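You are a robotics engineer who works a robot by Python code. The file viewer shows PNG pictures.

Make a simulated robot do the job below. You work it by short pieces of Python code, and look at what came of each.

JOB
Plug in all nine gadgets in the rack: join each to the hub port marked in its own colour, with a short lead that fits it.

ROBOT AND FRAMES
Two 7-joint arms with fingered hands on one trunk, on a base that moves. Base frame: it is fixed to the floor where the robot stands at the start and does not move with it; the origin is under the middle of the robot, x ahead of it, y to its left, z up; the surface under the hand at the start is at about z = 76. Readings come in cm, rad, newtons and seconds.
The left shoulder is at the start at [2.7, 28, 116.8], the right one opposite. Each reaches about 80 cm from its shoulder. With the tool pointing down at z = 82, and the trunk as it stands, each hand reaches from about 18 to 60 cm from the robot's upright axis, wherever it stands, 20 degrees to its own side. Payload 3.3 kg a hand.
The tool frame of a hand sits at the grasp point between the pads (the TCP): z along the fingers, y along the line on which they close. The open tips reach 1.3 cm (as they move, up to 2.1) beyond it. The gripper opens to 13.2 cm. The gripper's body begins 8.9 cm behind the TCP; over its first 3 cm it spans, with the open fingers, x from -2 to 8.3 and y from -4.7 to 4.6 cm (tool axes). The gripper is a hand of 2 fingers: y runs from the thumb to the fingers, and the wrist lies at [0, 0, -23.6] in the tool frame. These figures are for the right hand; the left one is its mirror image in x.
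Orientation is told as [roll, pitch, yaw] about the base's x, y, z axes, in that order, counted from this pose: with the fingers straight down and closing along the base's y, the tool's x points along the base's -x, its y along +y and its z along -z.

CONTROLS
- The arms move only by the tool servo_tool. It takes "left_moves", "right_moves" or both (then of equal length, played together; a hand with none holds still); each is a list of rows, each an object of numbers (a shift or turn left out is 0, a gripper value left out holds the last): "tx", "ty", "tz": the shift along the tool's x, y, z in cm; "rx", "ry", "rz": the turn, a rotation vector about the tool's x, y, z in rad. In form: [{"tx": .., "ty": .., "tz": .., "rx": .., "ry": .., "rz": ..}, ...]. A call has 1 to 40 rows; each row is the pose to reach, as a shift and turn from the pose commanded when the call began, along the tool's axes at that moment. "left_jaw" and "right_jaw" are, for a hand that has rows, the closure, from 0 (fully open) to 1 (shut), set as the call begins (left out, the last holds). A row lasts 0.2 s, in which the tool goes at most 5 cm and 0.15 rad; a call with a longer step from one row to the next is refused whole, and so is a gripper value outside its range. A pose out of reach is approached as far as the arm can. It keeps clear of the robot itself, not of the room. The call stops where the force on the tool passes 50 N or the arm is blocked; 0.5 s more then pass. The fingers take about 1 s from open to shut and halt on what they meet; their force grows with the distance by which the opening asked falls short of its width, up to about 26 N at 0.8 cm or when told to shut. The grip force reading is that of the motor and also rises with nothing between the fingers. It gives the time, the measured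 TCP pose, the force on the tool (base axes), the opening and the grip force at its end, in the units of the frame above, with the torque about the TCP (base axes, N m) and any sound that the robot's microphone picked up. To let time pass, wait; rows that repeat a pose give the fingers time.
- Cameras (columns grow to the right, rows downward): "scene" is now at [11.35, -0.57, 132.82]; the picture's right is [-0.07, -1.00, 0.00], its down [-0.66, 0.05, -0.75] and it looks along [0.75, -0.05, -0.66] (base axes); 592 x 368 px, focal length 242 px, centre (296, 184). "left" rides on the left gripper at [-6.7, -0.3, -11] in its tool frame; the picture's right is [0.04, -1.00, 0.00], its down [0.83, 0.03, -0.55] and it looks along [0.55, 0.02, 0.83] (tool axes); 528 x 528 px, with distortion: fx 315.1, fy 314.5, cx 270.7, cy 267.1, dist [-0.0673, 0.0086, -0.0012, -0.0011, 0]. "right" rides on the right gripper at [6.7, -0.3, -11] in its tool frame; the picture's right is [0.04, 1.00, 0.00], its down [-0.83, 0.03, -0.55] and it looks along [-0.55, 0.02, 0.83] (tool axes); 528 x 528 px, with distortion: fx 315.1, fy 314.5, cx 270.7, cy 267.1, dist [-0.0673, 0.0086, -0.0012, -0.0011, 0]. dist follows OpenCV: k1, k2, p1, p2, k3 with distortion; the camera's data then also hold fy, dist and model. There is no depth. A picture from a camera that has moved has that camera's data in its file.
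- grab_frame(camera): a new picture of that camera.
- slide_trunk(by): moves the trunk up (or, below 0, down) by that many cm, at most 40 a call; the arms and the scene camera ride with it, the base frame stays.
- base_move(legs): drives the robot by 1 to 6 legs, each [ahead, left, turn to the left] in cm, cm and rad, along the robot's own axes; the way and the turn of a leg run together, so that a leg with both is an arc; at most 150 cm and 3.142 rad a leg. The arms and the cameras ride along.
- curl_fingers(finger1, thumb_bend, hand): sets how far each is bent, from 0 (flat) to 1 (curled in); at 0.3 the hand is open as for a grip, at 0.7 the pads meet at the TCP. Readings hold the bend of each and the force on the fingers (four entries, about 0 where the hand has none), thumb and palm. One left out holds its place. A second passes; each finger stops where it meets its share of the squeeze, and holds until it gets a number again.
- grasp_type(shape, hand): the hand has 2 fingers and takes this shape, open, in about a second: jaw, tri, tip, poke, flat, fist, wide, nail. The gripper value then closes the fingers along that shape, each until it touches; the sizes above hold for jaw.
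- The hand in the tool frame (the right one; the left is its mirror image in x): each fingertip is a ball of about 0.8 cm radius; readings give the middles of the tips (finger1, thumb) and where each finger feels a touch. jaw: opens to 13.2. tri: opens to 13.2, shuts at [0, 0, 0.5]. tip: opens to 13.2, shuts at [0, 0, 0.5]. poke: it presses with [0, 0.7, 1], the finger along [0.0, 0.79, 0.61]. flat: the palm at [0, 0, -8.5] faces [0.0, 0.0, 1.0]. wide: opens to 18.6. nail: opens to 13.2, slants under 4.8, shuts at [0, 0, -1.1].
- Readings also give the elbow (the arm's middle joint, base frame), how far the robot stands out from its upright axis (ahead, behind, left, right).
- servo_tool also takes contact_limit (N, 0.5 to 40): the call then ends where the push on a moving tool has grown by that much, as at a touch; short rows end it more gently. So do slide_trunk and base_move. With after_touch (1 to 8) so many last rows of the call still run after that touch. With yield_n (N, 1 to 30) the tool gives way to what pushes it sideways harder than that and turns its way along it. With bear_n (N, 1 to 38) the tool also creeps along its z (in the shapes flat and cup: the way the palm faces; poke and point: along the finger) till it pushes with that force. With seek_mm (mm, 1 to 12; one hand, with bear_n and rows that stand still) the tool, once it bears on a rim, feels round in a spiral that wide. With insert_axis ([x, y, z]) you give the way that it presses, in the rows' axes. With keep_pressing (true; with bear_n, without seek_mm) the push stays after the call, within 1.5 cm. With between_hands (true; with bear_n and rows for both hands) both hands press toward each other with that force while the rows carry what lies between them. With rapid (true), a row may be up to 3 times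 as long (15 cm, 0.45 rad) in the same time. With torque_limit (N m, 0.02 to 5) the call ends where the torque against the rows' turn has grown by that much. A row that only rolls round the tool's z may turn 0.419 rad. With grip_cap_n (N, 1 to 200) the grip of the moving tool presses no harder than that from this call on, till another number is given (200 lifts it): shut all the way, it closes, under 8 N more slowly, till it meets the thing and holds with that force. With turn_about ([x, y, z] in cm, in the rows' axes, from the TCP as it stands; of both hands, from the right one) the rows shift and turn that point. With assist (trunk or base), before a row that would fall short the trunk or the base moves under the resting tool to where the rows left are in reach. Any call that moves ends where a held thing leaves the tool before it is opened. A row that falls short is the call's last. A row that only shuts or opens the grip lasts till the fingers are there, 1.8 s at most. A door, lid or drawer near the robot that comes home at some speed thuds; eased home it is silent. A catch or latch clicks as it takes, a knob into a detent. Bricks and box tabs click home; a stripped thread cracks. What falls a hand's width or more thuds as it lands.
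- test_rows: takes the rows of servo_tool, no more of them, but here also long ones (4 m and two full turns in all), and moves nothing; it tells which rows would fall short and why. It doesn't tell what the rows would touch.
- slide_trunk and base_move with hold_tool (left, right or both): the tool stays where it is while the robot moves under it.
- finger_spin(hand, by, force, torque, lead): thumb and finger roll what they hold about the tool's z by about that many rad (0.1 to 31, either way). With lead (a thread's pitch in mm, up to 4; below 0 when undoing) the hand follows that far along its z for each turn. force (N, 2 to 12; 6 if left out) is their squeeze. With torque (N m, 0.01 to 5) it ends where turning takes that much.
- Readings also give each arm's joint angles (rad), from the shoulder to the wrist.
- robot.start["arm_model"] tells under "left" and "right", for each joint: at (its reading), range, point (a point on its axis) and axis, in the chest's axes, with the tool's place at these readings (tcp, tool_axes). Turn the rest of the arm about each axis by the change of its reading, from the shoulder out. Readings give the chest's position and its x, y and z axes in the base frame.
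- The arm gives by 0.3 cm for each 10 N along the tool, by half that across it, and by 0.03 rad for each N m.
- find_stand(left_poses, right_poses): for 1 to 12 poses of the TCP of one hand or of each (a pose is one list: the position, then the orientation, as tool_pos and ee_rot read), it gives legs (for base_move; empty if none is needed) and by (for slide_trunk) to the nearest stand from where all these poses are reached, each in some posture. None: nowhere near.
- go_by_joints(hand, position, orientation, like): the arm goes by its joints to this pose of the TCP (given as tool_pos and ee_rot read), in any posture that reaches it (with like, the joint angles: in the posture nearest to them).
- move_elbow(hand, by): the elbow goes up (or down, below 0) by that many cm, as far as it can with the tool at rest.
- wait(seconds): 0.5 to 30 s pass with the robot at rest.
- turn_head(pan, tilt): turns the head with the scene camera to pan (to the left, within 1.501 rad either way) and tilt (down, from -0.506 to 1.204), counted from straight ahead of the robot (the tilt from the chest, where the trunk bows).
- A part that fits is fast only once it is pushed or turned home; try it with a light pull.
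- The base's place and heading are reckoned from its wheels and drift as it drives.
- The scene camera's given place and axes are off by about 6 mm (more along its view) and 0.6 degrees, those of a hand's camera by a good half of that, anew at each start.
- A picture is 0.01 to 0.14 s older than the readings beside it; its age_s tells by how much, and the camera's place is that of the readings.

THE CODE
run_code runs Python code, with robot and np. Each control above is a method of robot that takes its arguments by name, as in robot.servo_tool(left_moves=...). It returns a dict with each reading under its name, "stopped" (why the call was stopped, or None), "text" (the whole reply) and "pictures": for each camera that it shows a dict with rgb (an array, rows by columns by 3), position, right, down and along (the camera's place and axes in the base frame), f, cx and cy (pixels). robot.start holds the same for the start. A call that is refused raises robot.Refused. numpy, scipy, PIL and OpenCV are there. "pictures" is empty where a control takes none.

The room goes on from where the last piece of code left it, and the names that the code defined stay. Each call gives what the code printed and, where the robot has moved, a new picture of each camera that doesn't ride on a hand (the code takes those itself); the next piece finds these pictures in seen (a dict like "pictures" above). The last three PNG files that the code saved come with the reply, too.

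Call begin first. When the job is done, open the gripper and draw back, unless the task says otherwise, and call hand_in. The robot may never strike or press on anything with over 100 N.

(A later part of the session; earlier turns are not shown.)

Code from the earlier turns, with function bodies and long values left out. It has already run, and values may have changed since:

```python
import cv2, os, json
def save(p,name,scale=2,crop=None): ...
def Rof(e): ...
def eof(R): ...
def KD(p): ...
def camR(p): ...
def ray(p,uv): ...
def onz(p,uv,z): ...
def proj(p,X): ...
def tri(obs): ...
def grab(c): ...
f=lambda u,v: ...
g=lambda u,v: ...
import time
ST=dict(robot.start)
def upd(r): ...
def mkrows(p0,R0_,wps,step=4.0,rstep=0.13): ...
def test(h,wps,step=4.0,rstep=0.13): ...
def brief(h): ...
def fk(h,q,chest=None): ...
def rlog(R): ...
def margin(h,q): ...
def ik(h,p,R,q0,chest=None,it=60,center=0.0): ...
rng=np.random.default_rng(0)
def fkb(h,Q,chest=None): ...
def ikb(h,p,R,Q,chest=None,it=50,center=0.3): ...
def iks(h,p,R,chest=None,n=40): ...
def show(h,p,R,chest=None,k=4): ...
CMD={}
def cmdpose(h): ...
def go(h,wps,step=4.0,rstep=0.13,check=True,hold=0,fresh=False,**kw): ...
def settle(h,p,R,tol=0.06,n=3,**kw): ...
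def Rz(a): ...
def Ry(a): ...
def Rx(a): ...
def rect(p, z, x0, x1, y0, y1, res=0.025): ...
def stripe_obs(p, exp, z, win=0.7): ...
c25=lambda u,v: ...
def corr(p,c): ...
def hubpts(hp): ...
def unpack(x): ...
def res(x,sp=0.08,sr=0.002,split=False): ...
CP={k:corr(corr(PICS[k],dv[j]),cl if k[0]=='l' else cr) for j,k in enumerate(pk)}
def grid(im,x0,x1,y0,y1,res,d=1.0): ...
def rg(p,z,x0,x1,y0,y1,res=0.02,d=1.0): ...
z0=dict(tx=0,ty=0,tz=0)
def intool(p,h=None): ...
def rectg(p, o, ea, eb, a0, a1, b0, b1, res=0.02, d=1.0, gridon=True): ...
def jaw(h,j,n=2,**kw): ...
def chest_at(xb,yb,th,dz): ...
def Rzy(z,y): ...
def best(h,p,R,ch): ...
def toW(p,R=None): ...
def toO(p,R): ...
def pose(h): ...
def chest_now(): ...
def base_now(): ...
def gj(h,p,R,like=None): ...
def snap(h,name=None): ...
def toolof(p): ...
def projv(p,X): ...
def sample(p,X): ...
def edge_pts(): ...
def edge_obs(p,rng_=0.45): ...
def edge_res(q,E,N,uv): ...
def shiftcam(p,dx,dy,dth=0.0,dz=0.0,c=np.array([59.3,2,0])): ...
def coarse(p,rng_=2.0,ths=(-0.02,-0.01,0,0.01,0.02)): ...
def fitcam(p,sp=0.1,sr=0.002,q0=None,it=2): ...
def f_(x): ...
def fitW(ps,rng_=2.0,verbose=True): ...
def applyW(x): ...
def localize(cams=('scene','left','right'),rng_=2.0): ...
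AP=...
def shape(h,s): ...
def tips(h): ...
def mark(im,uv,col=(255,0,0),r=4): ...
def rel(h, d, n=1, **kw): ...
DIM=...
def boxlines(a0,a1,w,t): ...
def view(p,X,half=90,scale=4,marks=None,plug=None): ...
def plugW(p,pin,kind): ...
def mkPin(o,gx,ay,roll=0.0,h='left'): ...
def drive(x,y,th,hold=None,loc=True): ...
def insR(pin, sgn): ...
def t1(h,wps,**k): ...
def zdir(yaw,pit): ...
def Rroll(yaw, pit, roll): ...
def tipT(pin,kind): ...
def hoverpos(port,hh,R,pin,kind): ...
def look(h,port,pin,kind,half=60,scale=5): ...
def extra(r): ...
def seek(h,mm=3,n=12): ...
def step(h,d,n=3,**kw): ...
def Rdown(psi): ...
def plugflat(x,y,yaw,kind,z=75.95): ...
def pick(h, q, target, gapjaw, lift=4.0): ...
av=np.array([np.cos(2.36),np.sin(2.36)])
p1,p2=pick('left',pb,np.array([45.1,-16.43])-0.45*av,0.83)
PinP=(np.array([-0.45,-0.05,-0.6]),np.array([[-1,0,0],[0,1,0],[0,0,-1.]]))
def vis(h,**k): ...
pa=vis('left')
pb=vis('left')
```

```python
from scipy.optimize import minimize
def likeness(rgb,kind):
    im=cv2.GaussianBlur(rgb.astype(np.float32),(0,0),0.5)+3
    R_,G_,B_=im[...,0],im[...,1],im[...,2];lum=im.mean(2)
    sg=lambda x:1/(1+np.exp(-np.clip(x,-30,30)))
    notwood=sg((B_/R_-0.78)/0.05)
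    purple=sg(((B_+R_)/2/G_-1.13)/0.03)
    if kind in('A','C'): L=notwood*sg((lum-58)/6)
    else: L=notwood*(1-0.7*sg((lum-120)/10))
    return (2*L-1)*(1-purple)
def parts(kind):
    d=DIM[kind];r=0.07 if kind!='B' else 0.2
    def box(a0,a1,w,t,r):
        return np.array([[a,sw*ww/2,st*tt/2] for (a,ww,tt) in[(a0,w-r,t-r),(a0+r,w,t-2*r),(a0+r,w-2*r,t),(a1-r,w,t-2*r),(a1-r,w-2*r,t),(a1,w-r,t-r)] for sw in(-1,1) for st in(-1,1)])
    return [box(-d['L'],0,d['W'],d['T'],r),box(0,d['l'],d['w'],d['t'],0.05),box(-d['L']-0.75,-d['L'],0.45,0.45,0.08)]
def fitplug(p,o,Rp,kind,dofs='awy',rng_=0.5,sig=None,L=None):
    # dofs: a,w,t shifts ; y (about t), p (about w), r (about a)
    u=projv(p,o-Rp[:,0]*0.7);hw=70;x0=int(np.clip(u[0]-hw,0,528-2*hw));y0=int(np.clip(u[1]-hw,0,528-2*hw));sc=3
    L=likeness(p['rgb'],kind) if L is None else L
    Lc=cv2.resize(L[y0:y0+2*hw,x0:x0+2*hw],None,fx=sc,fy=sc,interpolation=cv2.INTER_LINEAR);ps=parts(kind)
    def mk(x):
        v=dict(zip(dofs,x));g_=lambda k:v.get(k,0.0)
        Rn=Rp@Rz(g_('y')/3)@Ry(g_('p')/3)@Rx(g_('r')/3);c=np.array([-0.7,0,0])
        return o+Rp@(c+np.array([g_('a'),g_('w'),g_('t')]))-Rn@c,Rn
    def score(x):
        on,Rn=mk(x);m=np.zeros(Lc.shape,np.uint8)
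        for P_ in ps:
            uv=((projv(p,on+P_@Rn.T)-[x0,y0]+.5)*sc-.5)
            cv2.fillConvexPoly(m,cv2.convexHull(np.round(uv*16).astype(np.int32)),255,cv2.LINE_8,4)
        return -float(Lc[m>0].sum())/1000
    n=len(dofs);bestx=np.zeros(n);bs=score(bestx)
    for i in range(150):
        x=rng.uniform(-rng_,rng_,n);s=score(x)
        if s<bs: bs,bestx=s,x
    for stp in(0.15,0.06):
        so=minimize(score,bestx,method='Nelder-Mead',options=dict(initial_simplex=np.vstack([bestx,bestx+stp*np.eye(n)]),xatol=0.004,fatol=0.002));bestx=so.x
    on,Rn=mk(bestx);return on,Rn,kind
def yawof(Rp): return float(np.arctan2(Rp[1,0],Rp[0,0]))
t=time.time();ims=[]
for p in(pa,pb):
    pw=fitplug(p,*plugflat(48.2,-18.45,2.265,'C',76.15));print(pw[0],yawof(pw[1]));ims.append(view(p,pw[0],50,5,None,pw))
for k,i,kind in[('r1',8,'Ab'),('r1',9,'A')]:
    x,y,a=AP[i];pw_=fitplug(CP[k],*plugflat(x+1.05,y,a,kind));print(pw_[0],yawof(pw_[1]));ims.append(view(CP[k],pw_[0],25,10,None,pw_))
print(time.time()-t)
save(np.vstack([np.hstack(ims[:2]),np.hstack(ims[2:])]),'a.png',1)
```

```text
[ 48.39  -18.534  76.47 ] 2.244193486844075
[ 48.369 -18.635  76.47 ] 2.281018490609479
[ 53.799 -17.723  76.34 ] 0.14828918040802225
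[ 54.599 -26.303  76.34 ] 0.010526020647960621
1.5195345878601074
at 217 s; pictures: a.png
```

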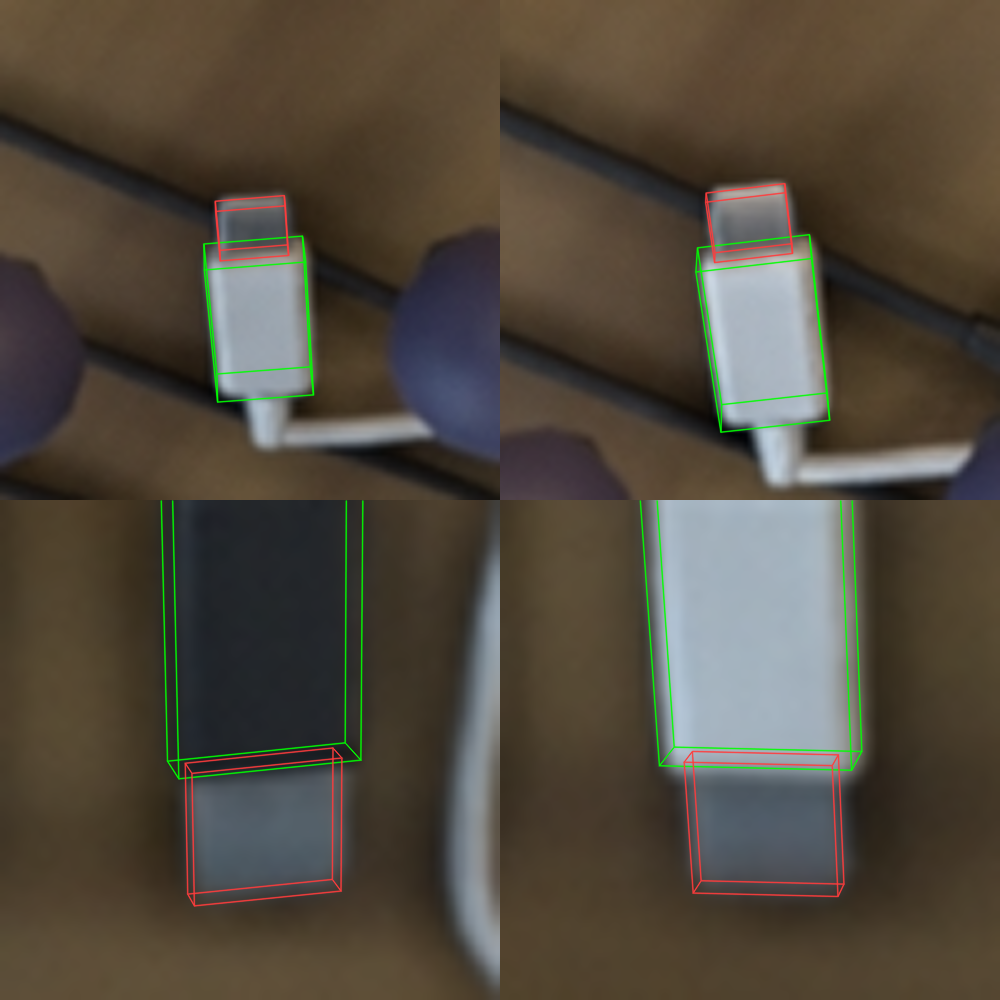

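```python
def flip_to(R,Rp):
    # tool-down orientation aligned with plug yaw, nearest to R
    a=yawof(Rp);c=[Rdown(a),Rdown(a+np.pi)];return min(c,key=lambda M:np.linalg.norm(rlog(M.T@R)))
def rel6(h,d,Rn=None,n=1,hold=0,**kw):
    R=pose(h)[1];t=R.T@np.array(d,float);w=np.zeros(3) if Rn is None else rlog(R.T@Rn)
    n=max(n,int(np.ceil(np.linalg.norm(w)/0.1)))
    rows=[dict(zip(('tx','ty','tz','rx','ry','rz'),[float(v) for v in np.r_[t,w]*(i+1)/n])) for i in range(n)];rows+=[rows[-1]]*hold
    r=upd(robot.servo_tool(**{h+'_moves':rows},**kw));CMD.pop(h,None)
    if r['stopped']: print('STOPPED',r['stopped'][:120])
    return r
def aim(h,pw,back,gapjaw,zs=(77.0,)):
    jaw(h,gapjaw);ims=[]
    for zh in zs:
        p=snap(h);pw=fitplug(p,*pw,rng_=0.4);tv,Rv=toolof(p);Rn=flip_to(Rv,pw[1])
        g_=pw[0]-pw[1][:,0]*back; d=np.array([g_[0],g_[1],zh])-Rn@np.array([0,-0.08,0])-tv
        rel6(h,d,Rn,n=max(1,int(np.linalg.norm(d)/1.2)+1),hold=2,contact_limit=4)
    p=snap(h);pw=fitplug(p,*pw,rng_=0.25);tv,Rv=toolof(p)
    g_=pw[0]-pw[1][:,0]*back;e=g_-(tv+Rv@np.array([0,-0.08,0]));print('aim err',e[:2],'z',tv[2].round(2),'yaw err %.3f'%np.linalg.norm(rlog(flip_to(Rv,pw[1]).T@Rv)))
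    return pw,e,p
def grip(h,e,cap=5,lift=4.0):
    z=pose(h)[0][2]
    rel(h,[e[0],e[1],76.1-z],n=3,hold=1,contact_limit=3)
    for i in range(4):
        r=upd(robot.servo_tool(**{h+'_moves':[z0]*7},bear_n=3))
        if r[h+'_mean force'][2]>2.0: break
    zc=pose(h)[0][2];p1=snap(h)
    r=upd(robot.servo_tool(**{h+'_moves':[z0]*5},bear_n=3,grip_cap_n=cap,**{h+'_jaw':1.0}))
    print('touch z %.2f'%zc,'gap',r[h+'_finger_gap'],r.get(h+'_touch'),r[h+'_finger forces'],extra(r))
    p15=snap(h)
    r=rel(h,[0,0,lift],n=int(np.ceil(lift/0.8)),hold=2)
    print('lifted gap',r[h+'_finger_gap'],'tips',tips(h).tolist(),r.get(h+'_touch'),r[h+'_finger forces'],extra(r))
    return p1,p15,snap(h)
pw,e,p=aim('left',pw,0.8,0.84,zs=(78.5,77.2))
save(view(p,pw[0],100,4,None,pw),'a.png',1)
```

```text
aim err [ 2.136 -0.674] z 78.78 yaw err 0.030
at 220 s; pictures: scene, a.png
```

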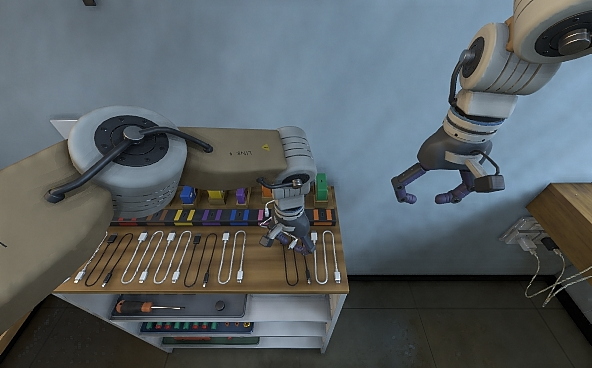

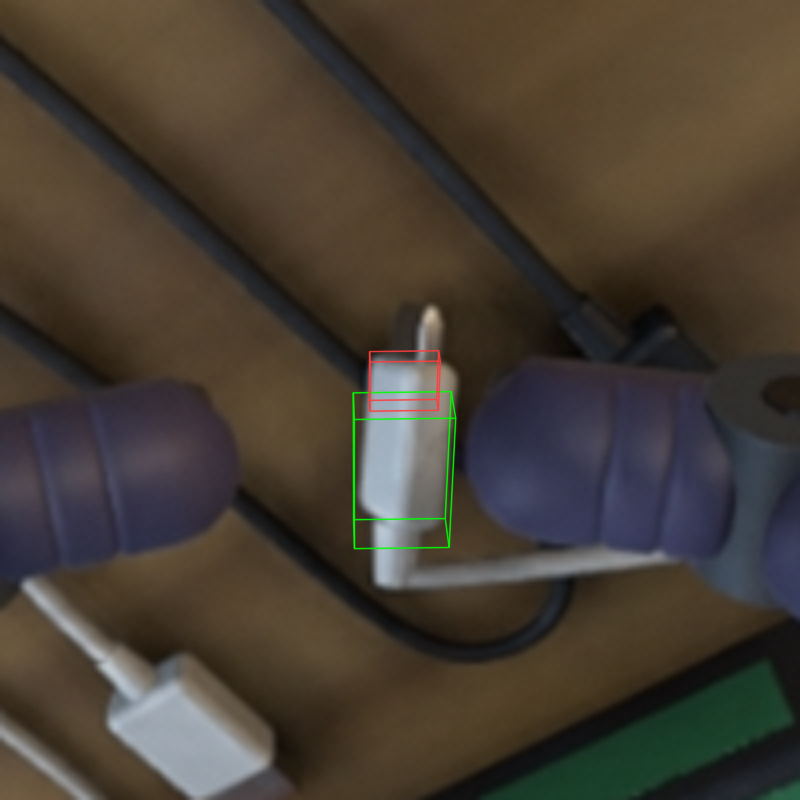

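```python
print(extra({'text':ST['text']}));brief('left');print(ST['left_joint angles'],base_now())
save(p,'a.png',1.7);save(view(snap('scene'),[52,-19,78],55,7),'b.png',1)
```

```text
["left hand out of reach, approached as far as the arm can: row 1 (row 1: the arm would meet the robot's body; short by 1.0 cm and 0.017 rad)"]
left t 219.9 pos [49.23, -19.77, 78.7] rot [0.004, -0.002, 2.552] F [-1.1, 0.2, -0.4] gap 2.16 gf 0.2 stop None
[1.632, -0.3, -2.131, 0.948, -1.105, 0.344, 0.728] [  6.689 -22.123   0.007]
at 220 s; pictures: a.png, b.png
```

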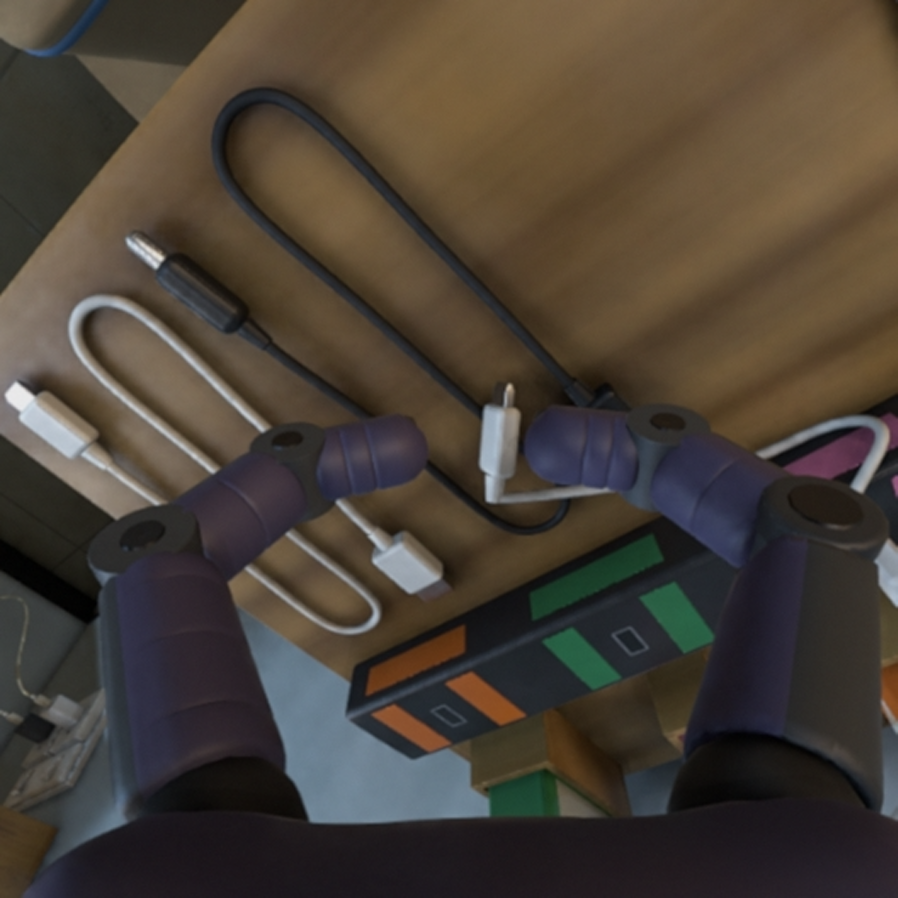

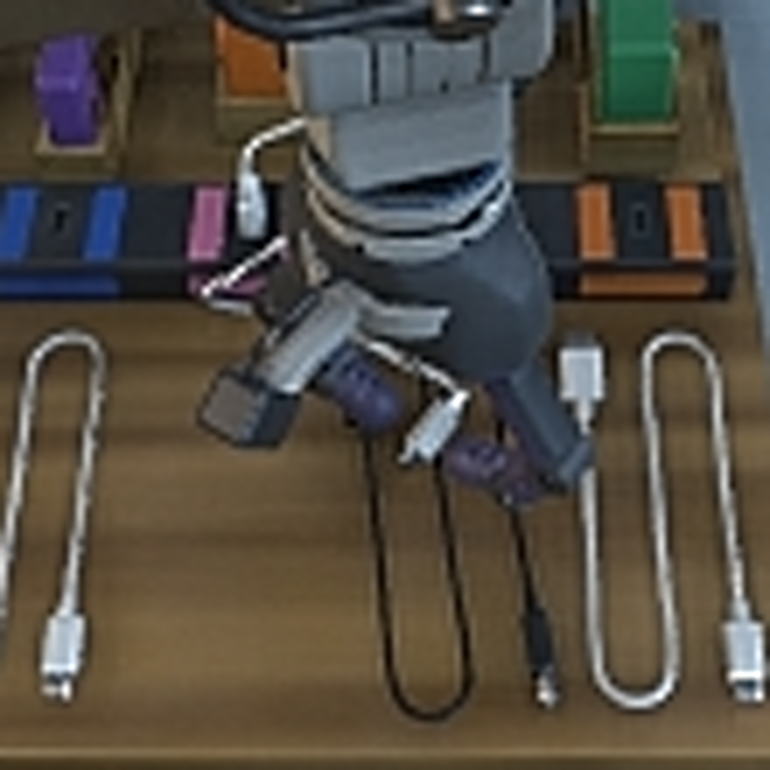

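```python
go('left',([47,-17,86],Rdown(2.4)),hold=1,fresh=True)
drive(7,-31,0,hold='left')
upd(robot.wait(seconds=3))
pa=vis('left')
go('left',([52,-21,87],Rdown(np.pi)),hold=2,fresh=True);pb=vis('left')
ps=vis('scene')
X=[51.5,-20,77]
save(np.hstack([view(pa,X,70,5),view(pb,X,70,5)]),'a.png',1);save(np.hstack([pa['rgb'],pb['rgb']]),'b.png',1.4)
```

```text
W corr [ 0.145 -0.315 -0.002] [('scene', 179), ('left', 79), ('right', 42)]
base [  7.334 -30.802  -0.004]
at 229 s; pictures: scene, a.png, b.png
```

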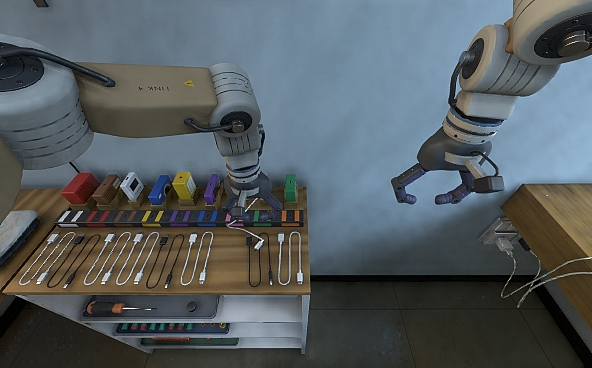

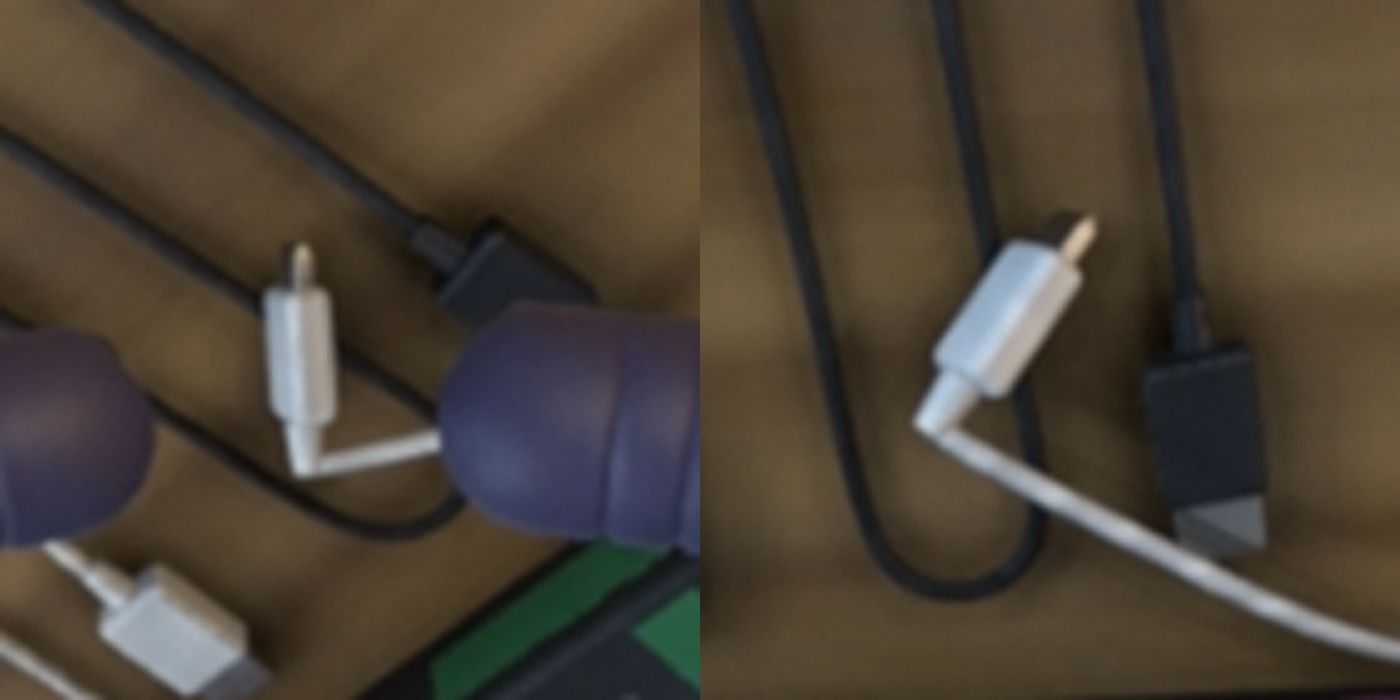

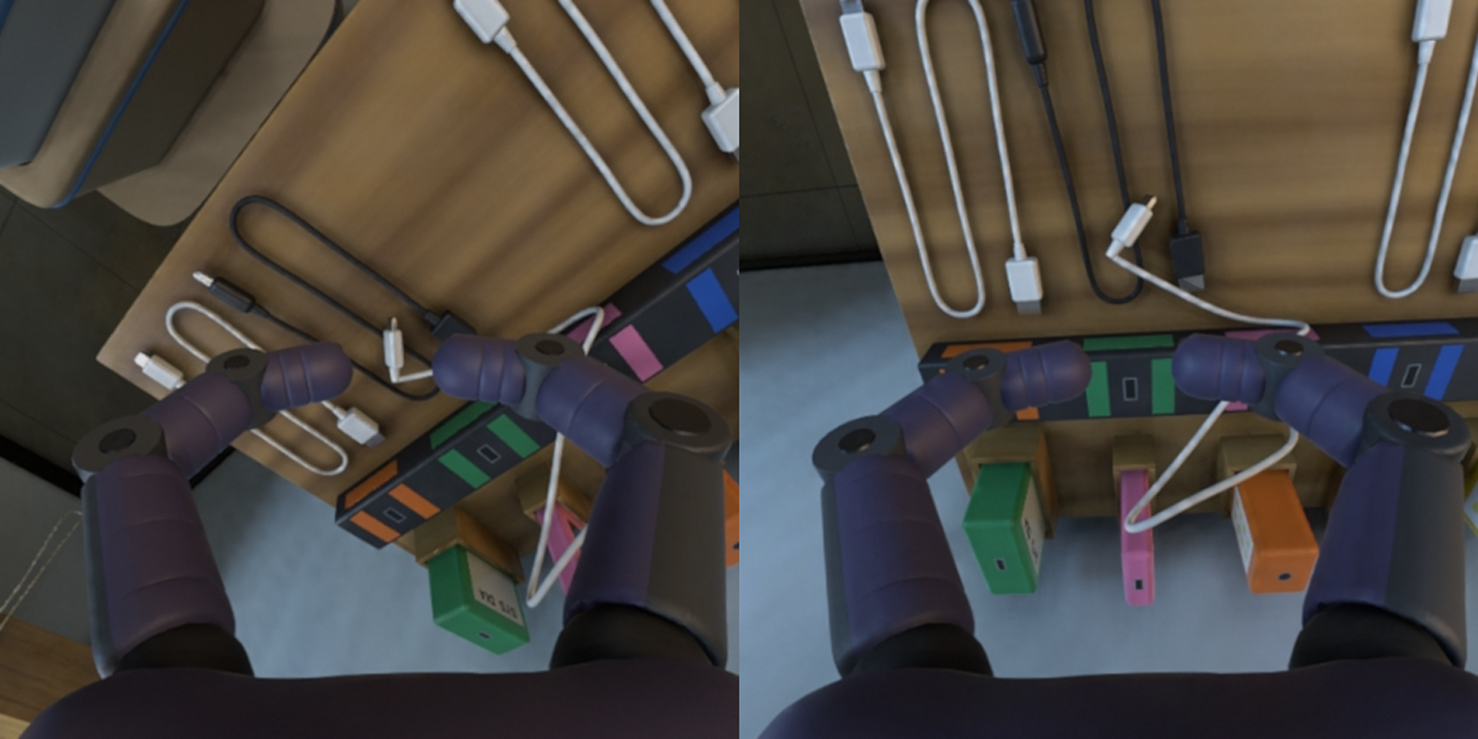

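```python
def unview(p,X,half,scale,uv):
    u=projv(p,np.array(X,float));H,W_=p['rgb'].shape[:2]
    x0=int(np.clip(u[0]-half,0,W_-2*half));y0=int(np.clip(u[1]-half,0,H-2*half))
    return (np.array(uv,float)+.5)/scale-.5+[x0,y0]
ua=lambda u,v:unview(pa,X,70,5,(u,v));ub=lambda u,v:unview(pb,X,70,5,(u-700,v))
J,e1=tri([(pa,ua(305,468)),(pb,ub(928,425))]);Tp,e2=tri([(pa,ua(298,243)),(pb,ub(1083,213))])
print(J,e1,Tp,e2,np.linalg.norm(J-Tp))
c14=lambda u,v:np.array([(u+.5)/1.4-.5,(v+.5)/1.4-.5])
print('U1',tri([(pa,c14(532,604)),(pb,c14(1130-739,528))]));print('U2',tri([(pa,c14(600,310)),(pb,c14(1308-739,332))]))
a=(Tp-J)/np.linalg.norm(Tp-J);o=Tp-a*0.68
ims=[]
w=np.cross([0,0,1],a);w/=np.linalg.norm(w);Rb=np.array([a,w,np.cross(a,w)]).T
for roll in(-0.8,-1.1,1.1):
    pw=(o,Rb@Rx(roll),'C');ims.append(np.vstack([view(pa,X,45,5,None,pw),view(pb,X,45,5,None,pw)]))
save(np.hstack(ims),'a.png',1);print(a)
```

```text
[ 52.198 -21.716  77.509] [array([-0., -0.]), array([0., 0.])] [ 49.856 -19.538  76.328] [array([-0.2, -0.1]), array([0.1, 0.2])] 3.4100997003274083
U1 (array([ 59.663, -21.206,  87.355]), [array([-0.6, -0.6]), array([0.3, 0.9])])
U2 (array([ 56.747, -11.534,  77.443]), [array([2.3, 1.4]), array([-0.9, -2.2])])
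[-0.687  0.639 -0.346]
at 229 s; pictures: a.png
```

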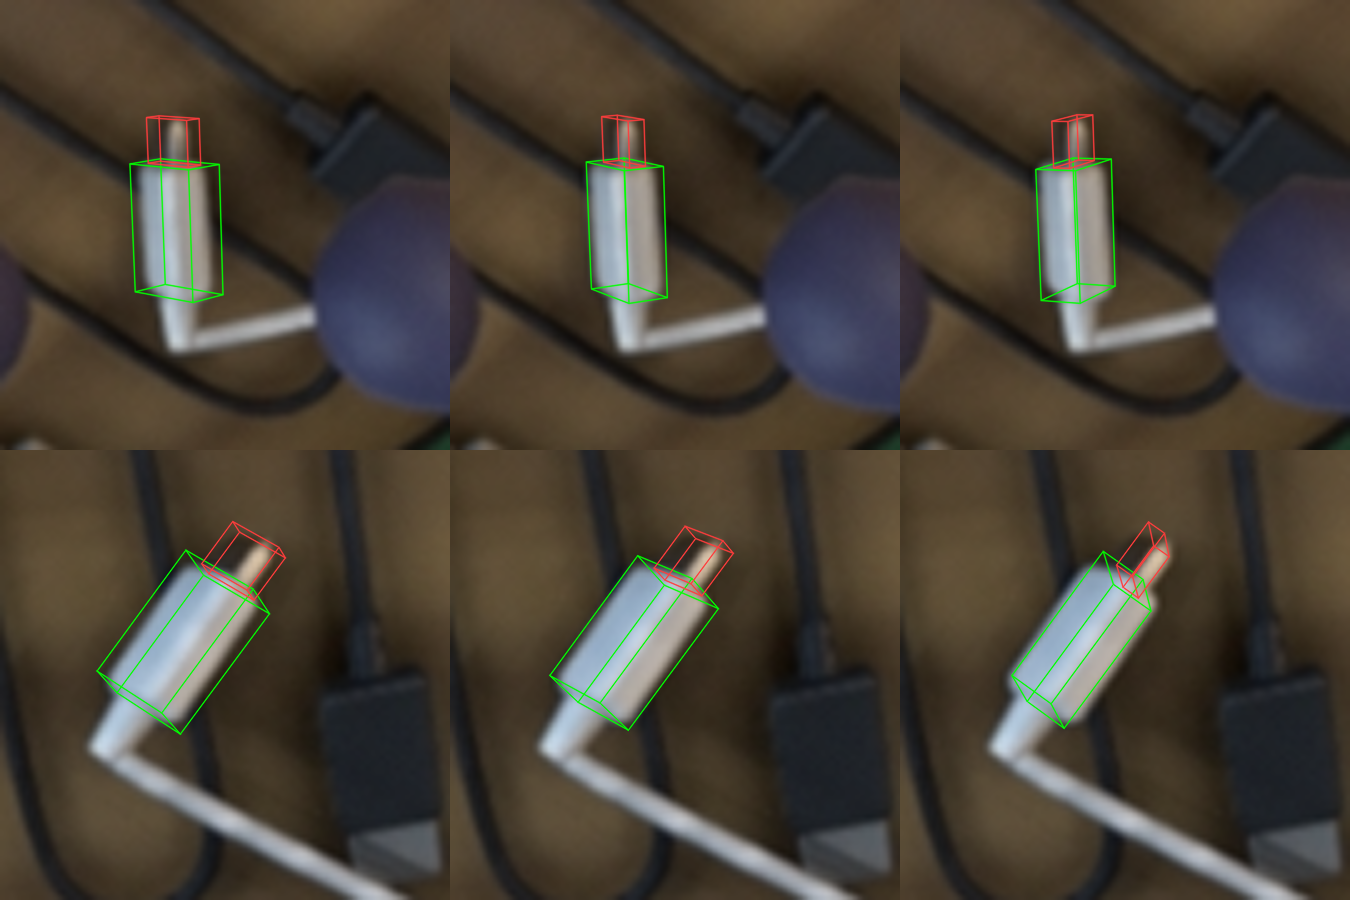

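```python
PW=(o,Rb@Rx(-1.2),'C')
b=base_now()
go('left',[([50,-19,94],Rdown(np.pi)),([46,b[1]+26,101],Rdown(np.pi))],hold=1,fresh=True)
drive(7,-10,0)
shape('right','tip');jaw('right',0.85);print(ST['right_finger_gap'])
ah=np.array([a[0],a[1],0]);ah/=np.linalg.norm(ah)
tl=0.17
zq=np.array([0,0,-1.])*np.cos(tl)+ah*np.sin(tl)
Rg=Rzy(zq,np.cross([0,0,1],ah))
if Rg[:,0]@ah>0: Rg=Rg@Rz(np.pi)
print(eof(Rg),Rg[:,0])
Gp=o-a*1.1+[0,0,0.15];Tg=Gp-Rg[:,2]*0.5
w=[([46,-26,94],Rdown(1.2)),(Tg-Rg[:,2]*12+[-3,-3,0],Rg)]
print(t1('right',w+[(Tg-Rg[:,2]*4,Rg),(Tg,Rg)]))
go('right',w,hold=2,fresh=True);brief('right');print(ST['right_joint angles'])
pr=vis('right');save(pr,'a.png',1.5);save(view(pr,Gp,50,6,None,PW),'b.png',1)
```

```text
W corr [ 0.026  0.324 -0.004] [('scene', 232), ('left', 123), ('right', 79)]
base [  6.786 -10.424   0.004]
1.95
[-0.    -0.17   2.392] [ 0.722 -0.671 -0.169]
every row is in reach
right t 243.2 pos [49.44, -24.67, 89.42] rot [0.001, -0.171, 2.398] F [0.2, 0.0, 0.0] gap 1.96 gf 0.0 stop None
[2.014, 0.185, -2.253, 1.457, -0.922, 0.614, -1.079]
at 243 s; pictures: scene, a.png, b.png
```

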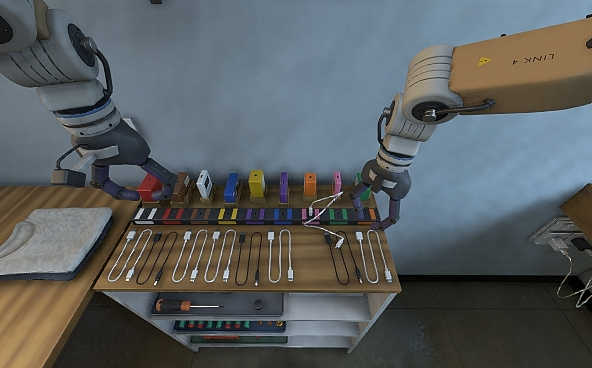

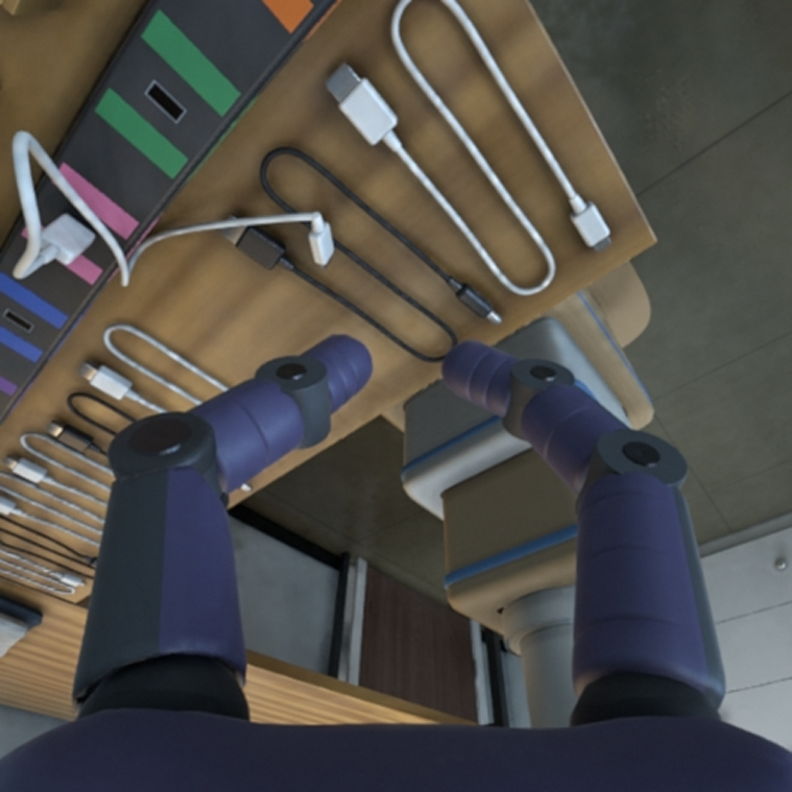

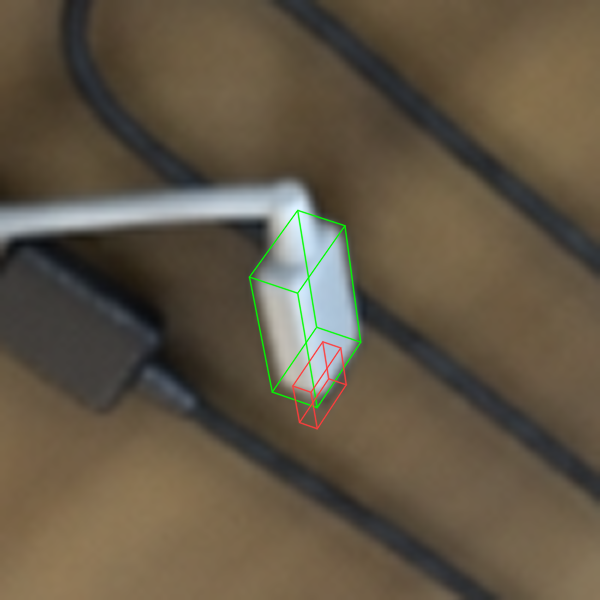

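```python
go('right',[(Tg-Rg[:,2]*5+[-1.5,-1.5,0],Rg),(Tg-Rg[:,2]*2.2,Rg)],step=2,hold=2);brief('right')
p1=vis('right');tv,Rv=toolof(p1);print(tv-(Tg-Rg[:,2]*2.2))
rel('right',Tg-tv,n=3,hold=2,contact_limit=3);brief('right')
p2=vis('right');tv,Rv=toolof(p2);print(tv-Tg)
save(np.hstack([view(p,Gp,70,5,None,PW) for p in(p1,p2)]),'a.png',1)
```

```text
right t 245.0 pos [51.3, -20.68, 79.7] rot [0.003, -0.171, 2.398] F [0.1, 0.1, -0.4] gap 1.96 gf 0.0 stop None
[ 0.001  0.031 -0.096]
STOPPED stopped in row 4 (right hand): the force on the tool changed by as much as was asked; the commanded pose now lies on the row's line, as far along as the tool got
right t 246.5 pos [51.02, -20.32, 78.09] rot [0.001, -0.171, 2.398] F [0.1, 0.7, 0.6] gap 1.96 gf 0.1 stop stopped in row 4 (right hand): the force on the tool changed by as much as was asked; the commanded pose now lies on the row's line, as far along as the tool got
[0.129 0.064 0.609]
at 246 s; pictures: scene, a.png
```

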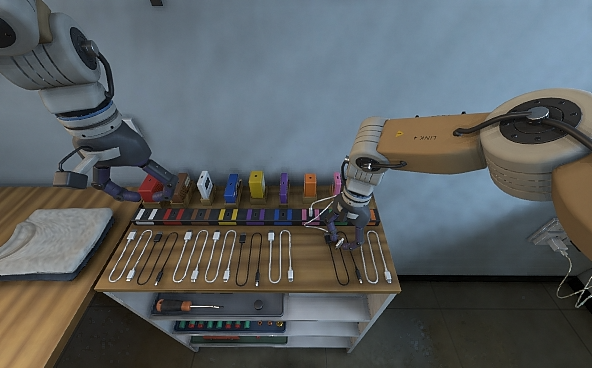

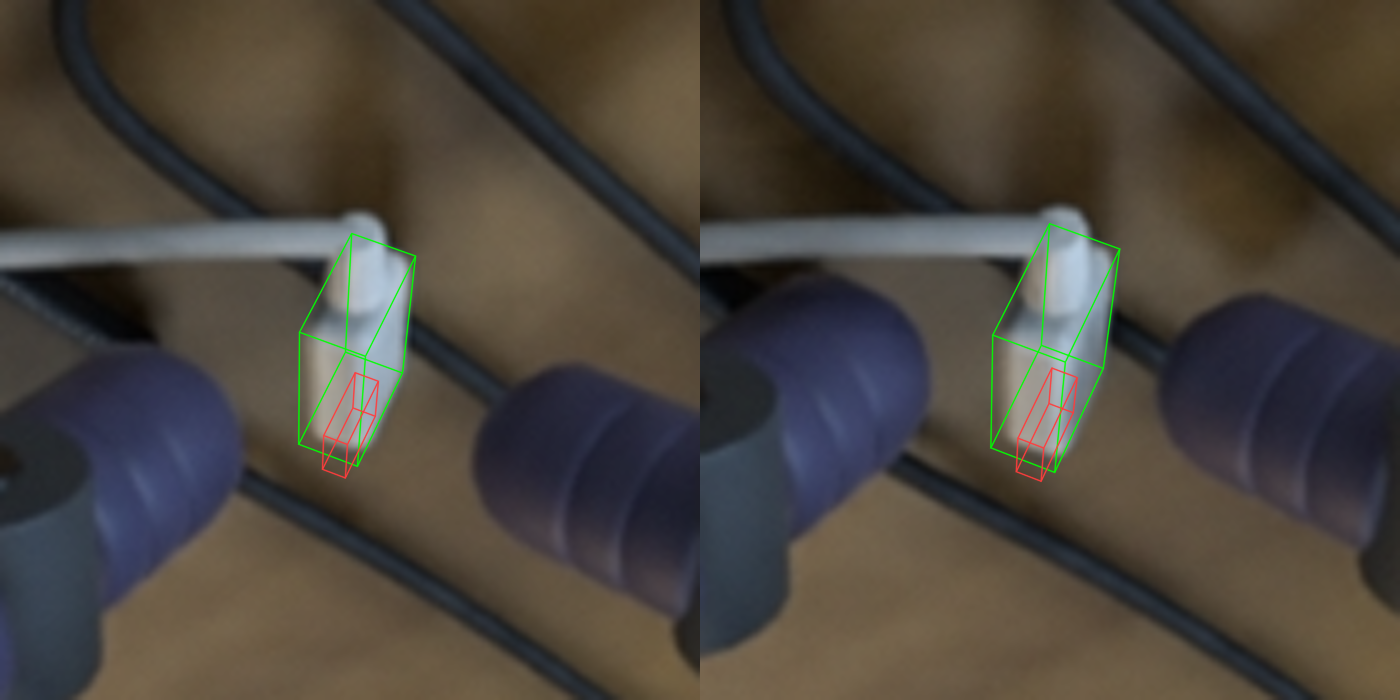

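```python
jaw('right',0.895);print(ST['right_finger_gap'])
rel('right',[-0.2,-0.2,0],hold=1)
rel('right',[0,0,-0.55],n=4,hold=2,contact_limit=3);brief('right')
p1=vis('right');tv,Rv=toolof(p1);print(tv-Tg)
save(view(p1,Gp,70,5,None,PW),'a.png',1)
```

```text
1.38
right t 250.8 pos [51.03, -20.76, 77.63] rot [0.002, -0.169, 2.398] F [0.5, 0.2, -0.5] gap 1.38 gf 0.2 stop None
[-0.093 -0.219  0.055]
at 251 s; pictures: scene, a.png
```

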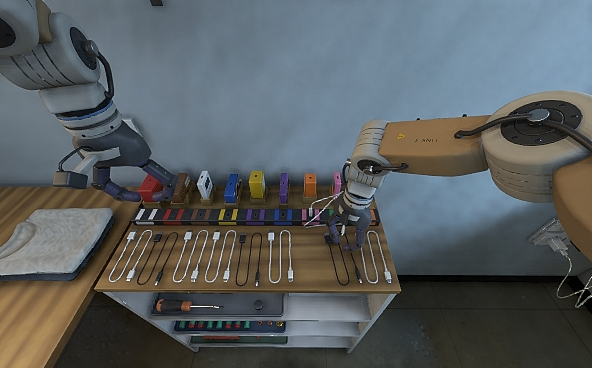

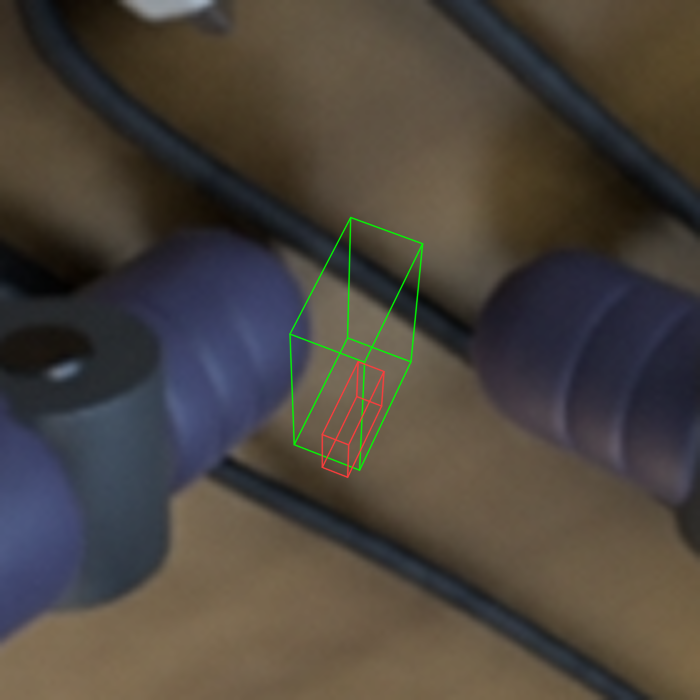

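```python
pa=vis('right')
go('right',[(Tg+[-1.5,-1.5,3],Rg),([50,-24,84],Rg)],step=2,hold=2,fresh=True);upd(robot.wait(seconds=2));pa=vis('right')
go('right',([52,-27,86],Rdown(1.0)),hold=2);pb=vis('right')
save(np.hstack([pa['rgb'],pb['rgb']]),'b.png',1.4)
X=[54,-21.5,77.5];save(np.hstack([view(pa,X,70,5),view(pb,X,70,5)]),'a.png',1)
```

```text
at 257 s; pictures: scene, b.png, a.png
```

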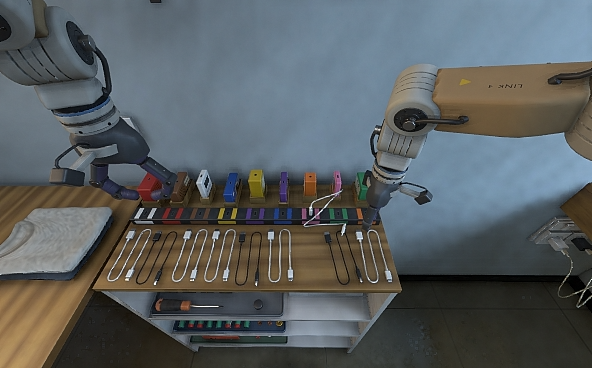

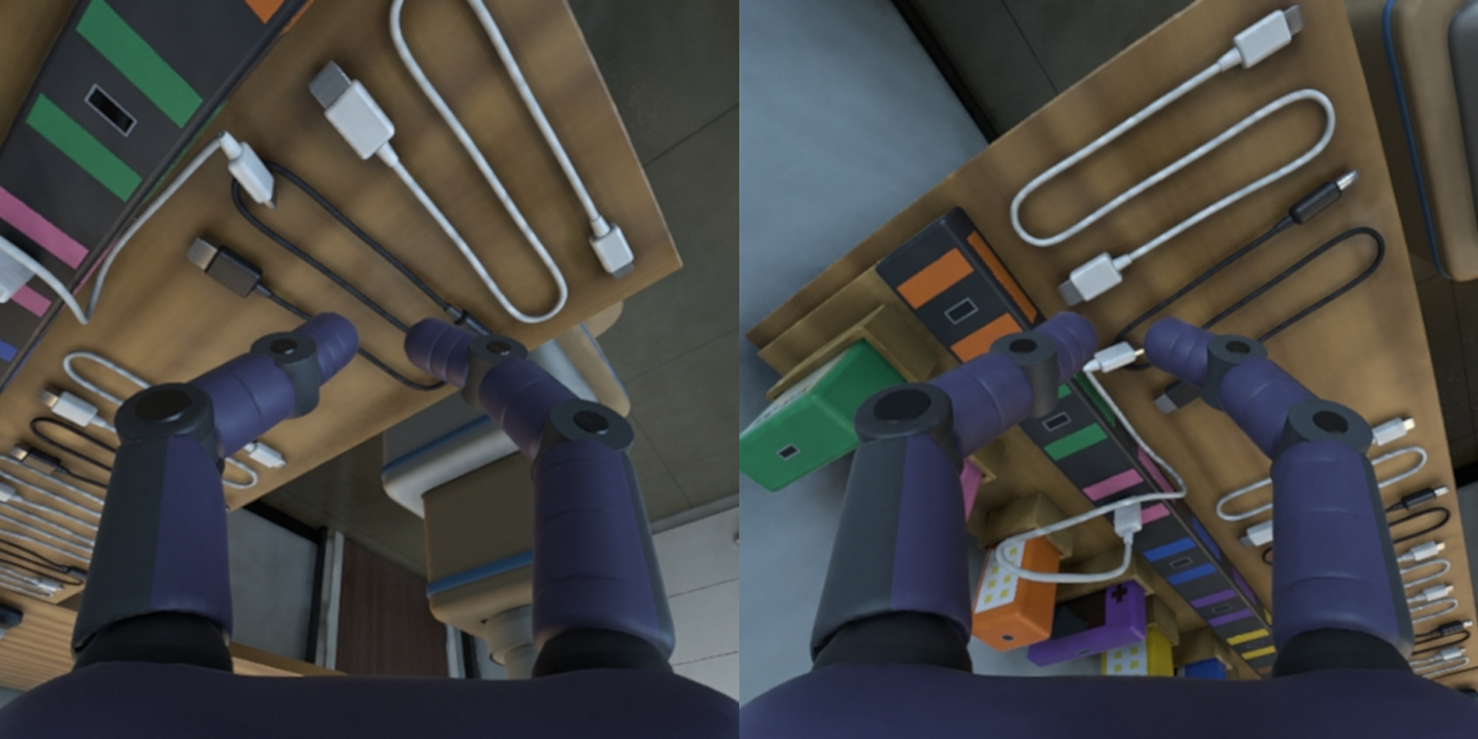

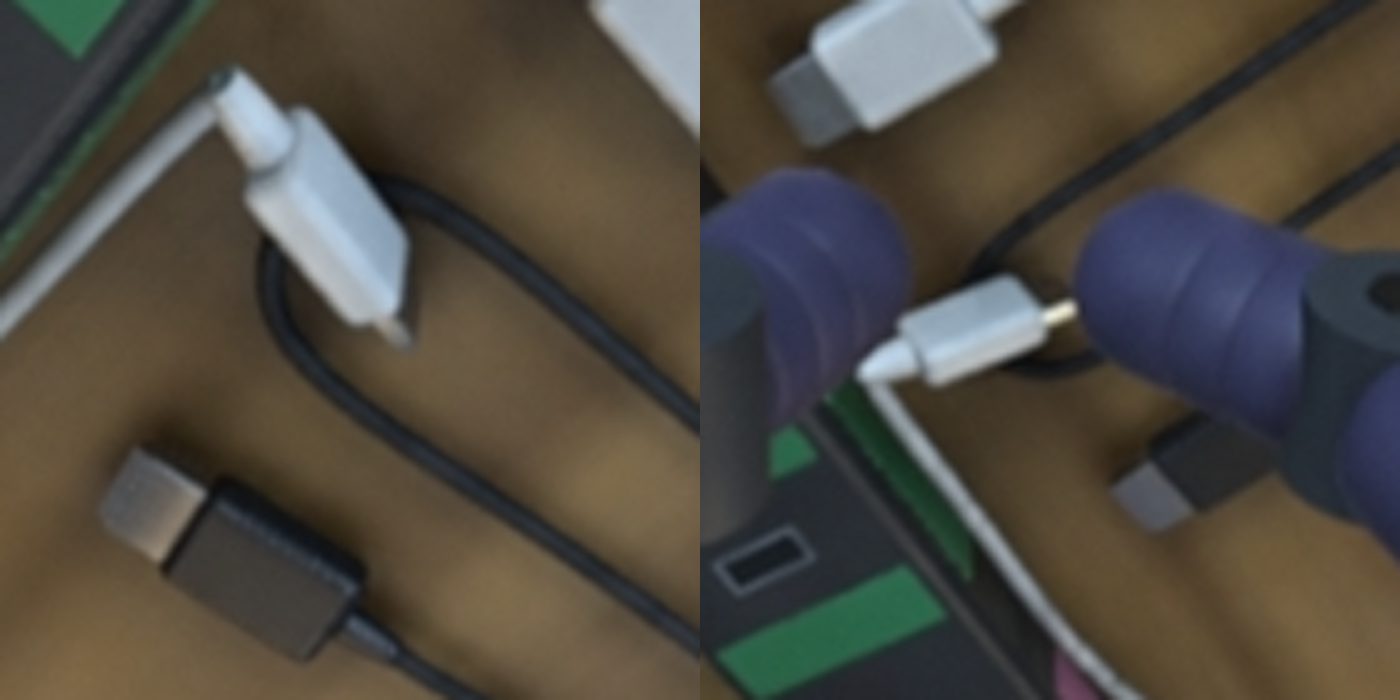

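```python
def plugfrom(J,Tp,roll,kind='C'):
    a=(Tp-J)/np.linalg.norm(Tp-J);w=np.cross([0,0,1],a);w/=np.linalg.norm(w)
    d=DIM[kind];tot=d['L']+d['l']+0.78
    o=(Tp+J)/2+a*(tot/2-d['l'])
    return o,np.array([a,w,np.cross(a,w)]).T@Rx(roll),kind
ua=lambda u,v:unview(pa,X,70,5,(u,v));ub=lambda u,v:unview(pb,X,70,5,(u-700,v))
J,e1=tri([(pa,ua(225,80)),(pb,ub(865,375))]);Tp,e2=tri([(pa,ua(412,322)),(pb,ub(1073,298))])
print(J,e1,Tp,e2,np.linalg.norm(J-Tp));ims=[]
for roll in(-1.0,-1.3,-1.57):
    pw=plugfrom(J,Tp,roll);ims.append(np.vstack([view(pa,pw[0]-pw[1][:,0],45,5,None,pw),view(pb,pw[0]-pw[1][:,0],45,5,None,pw)]))
save(np.hstack(ims),'a.png',1);print(pw[1][:,0])
```

```text
[ 56.562 -22.686  77.55 ] [array([-0.5,  1. ]), array([-0.4, -0.5])] [ 53.628 -21.584  76.182] [array([-0.7,  1.3]), array([-0.7, -0.8])] 3.419680156667902
[-0.858  0.322 -0.4  ]
at 257 s; pictures: a.png
```

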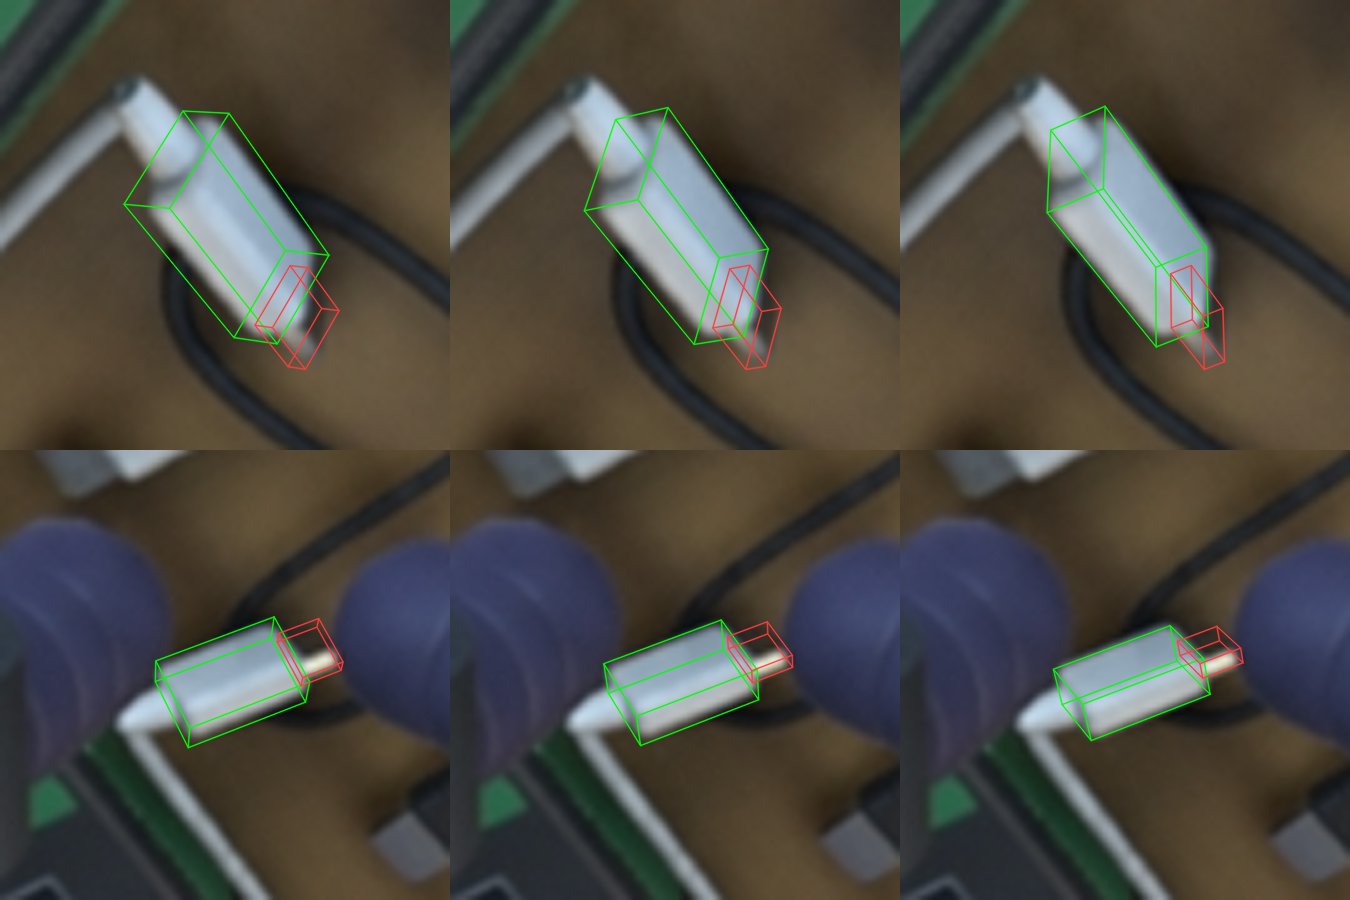

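```python
PW=plugfrom(J,Tp,-1.45);o=PW[0];a=PW[1][:,0]
def graspR(h,a,tl,rear=True,dyaw=0.0):
    ah=np.array([a[0],a[1],0]);ah/=np.linalg.norm(ah);ah=Rz(dyaw)@ah
    zq=np.array([0,0,-1.])*np.cos(tl)+ah*np.sin(tl)
    R=Rzy(zq,np.cross([0,0,1],ah));cam=R[:,0]*(1 if h=='right' else -1)
    return R@Rz(np.pi) if (cam@ah>0)==rear else R
Rg=graspR('right',a,0.07,True,0.08)
Gp=o-a*1.1+[0,0,0.15];Tg=Gp-Rg[:,2]*0.5;print(Gp,eof(Rg))
jaw('right',0.85)
go('right',[([51,-25,86],Rdown(2.0)),(Tg-Rg[:,2]*6+[-2.5,-1,0],Rg),(Tg-Rg[:,2]*2.5+[-0.3,0,0],Rg)],step=2,hold=2);brief('right')
p1=vis('right');tv,Rv=toolof(p1);print(tv-(Tg-Rg[:,2]*2.5))
save(view(p1,Gp,70,5,None,PW),'a.png',1)
```

```text
[ 55.16  -22.159  77.046] [ 0.    -0.07   2.862]
right t 262.3 pos [54.92, -21.65, 79.99] rot [-0.001, -0.074, 2.867] F [0.2, -0.1, -0.2] gap 1.76 gf 0.1 stop None
[-0.349  0.271  0.041]
at 262 s; pictures: scene, a.png
```

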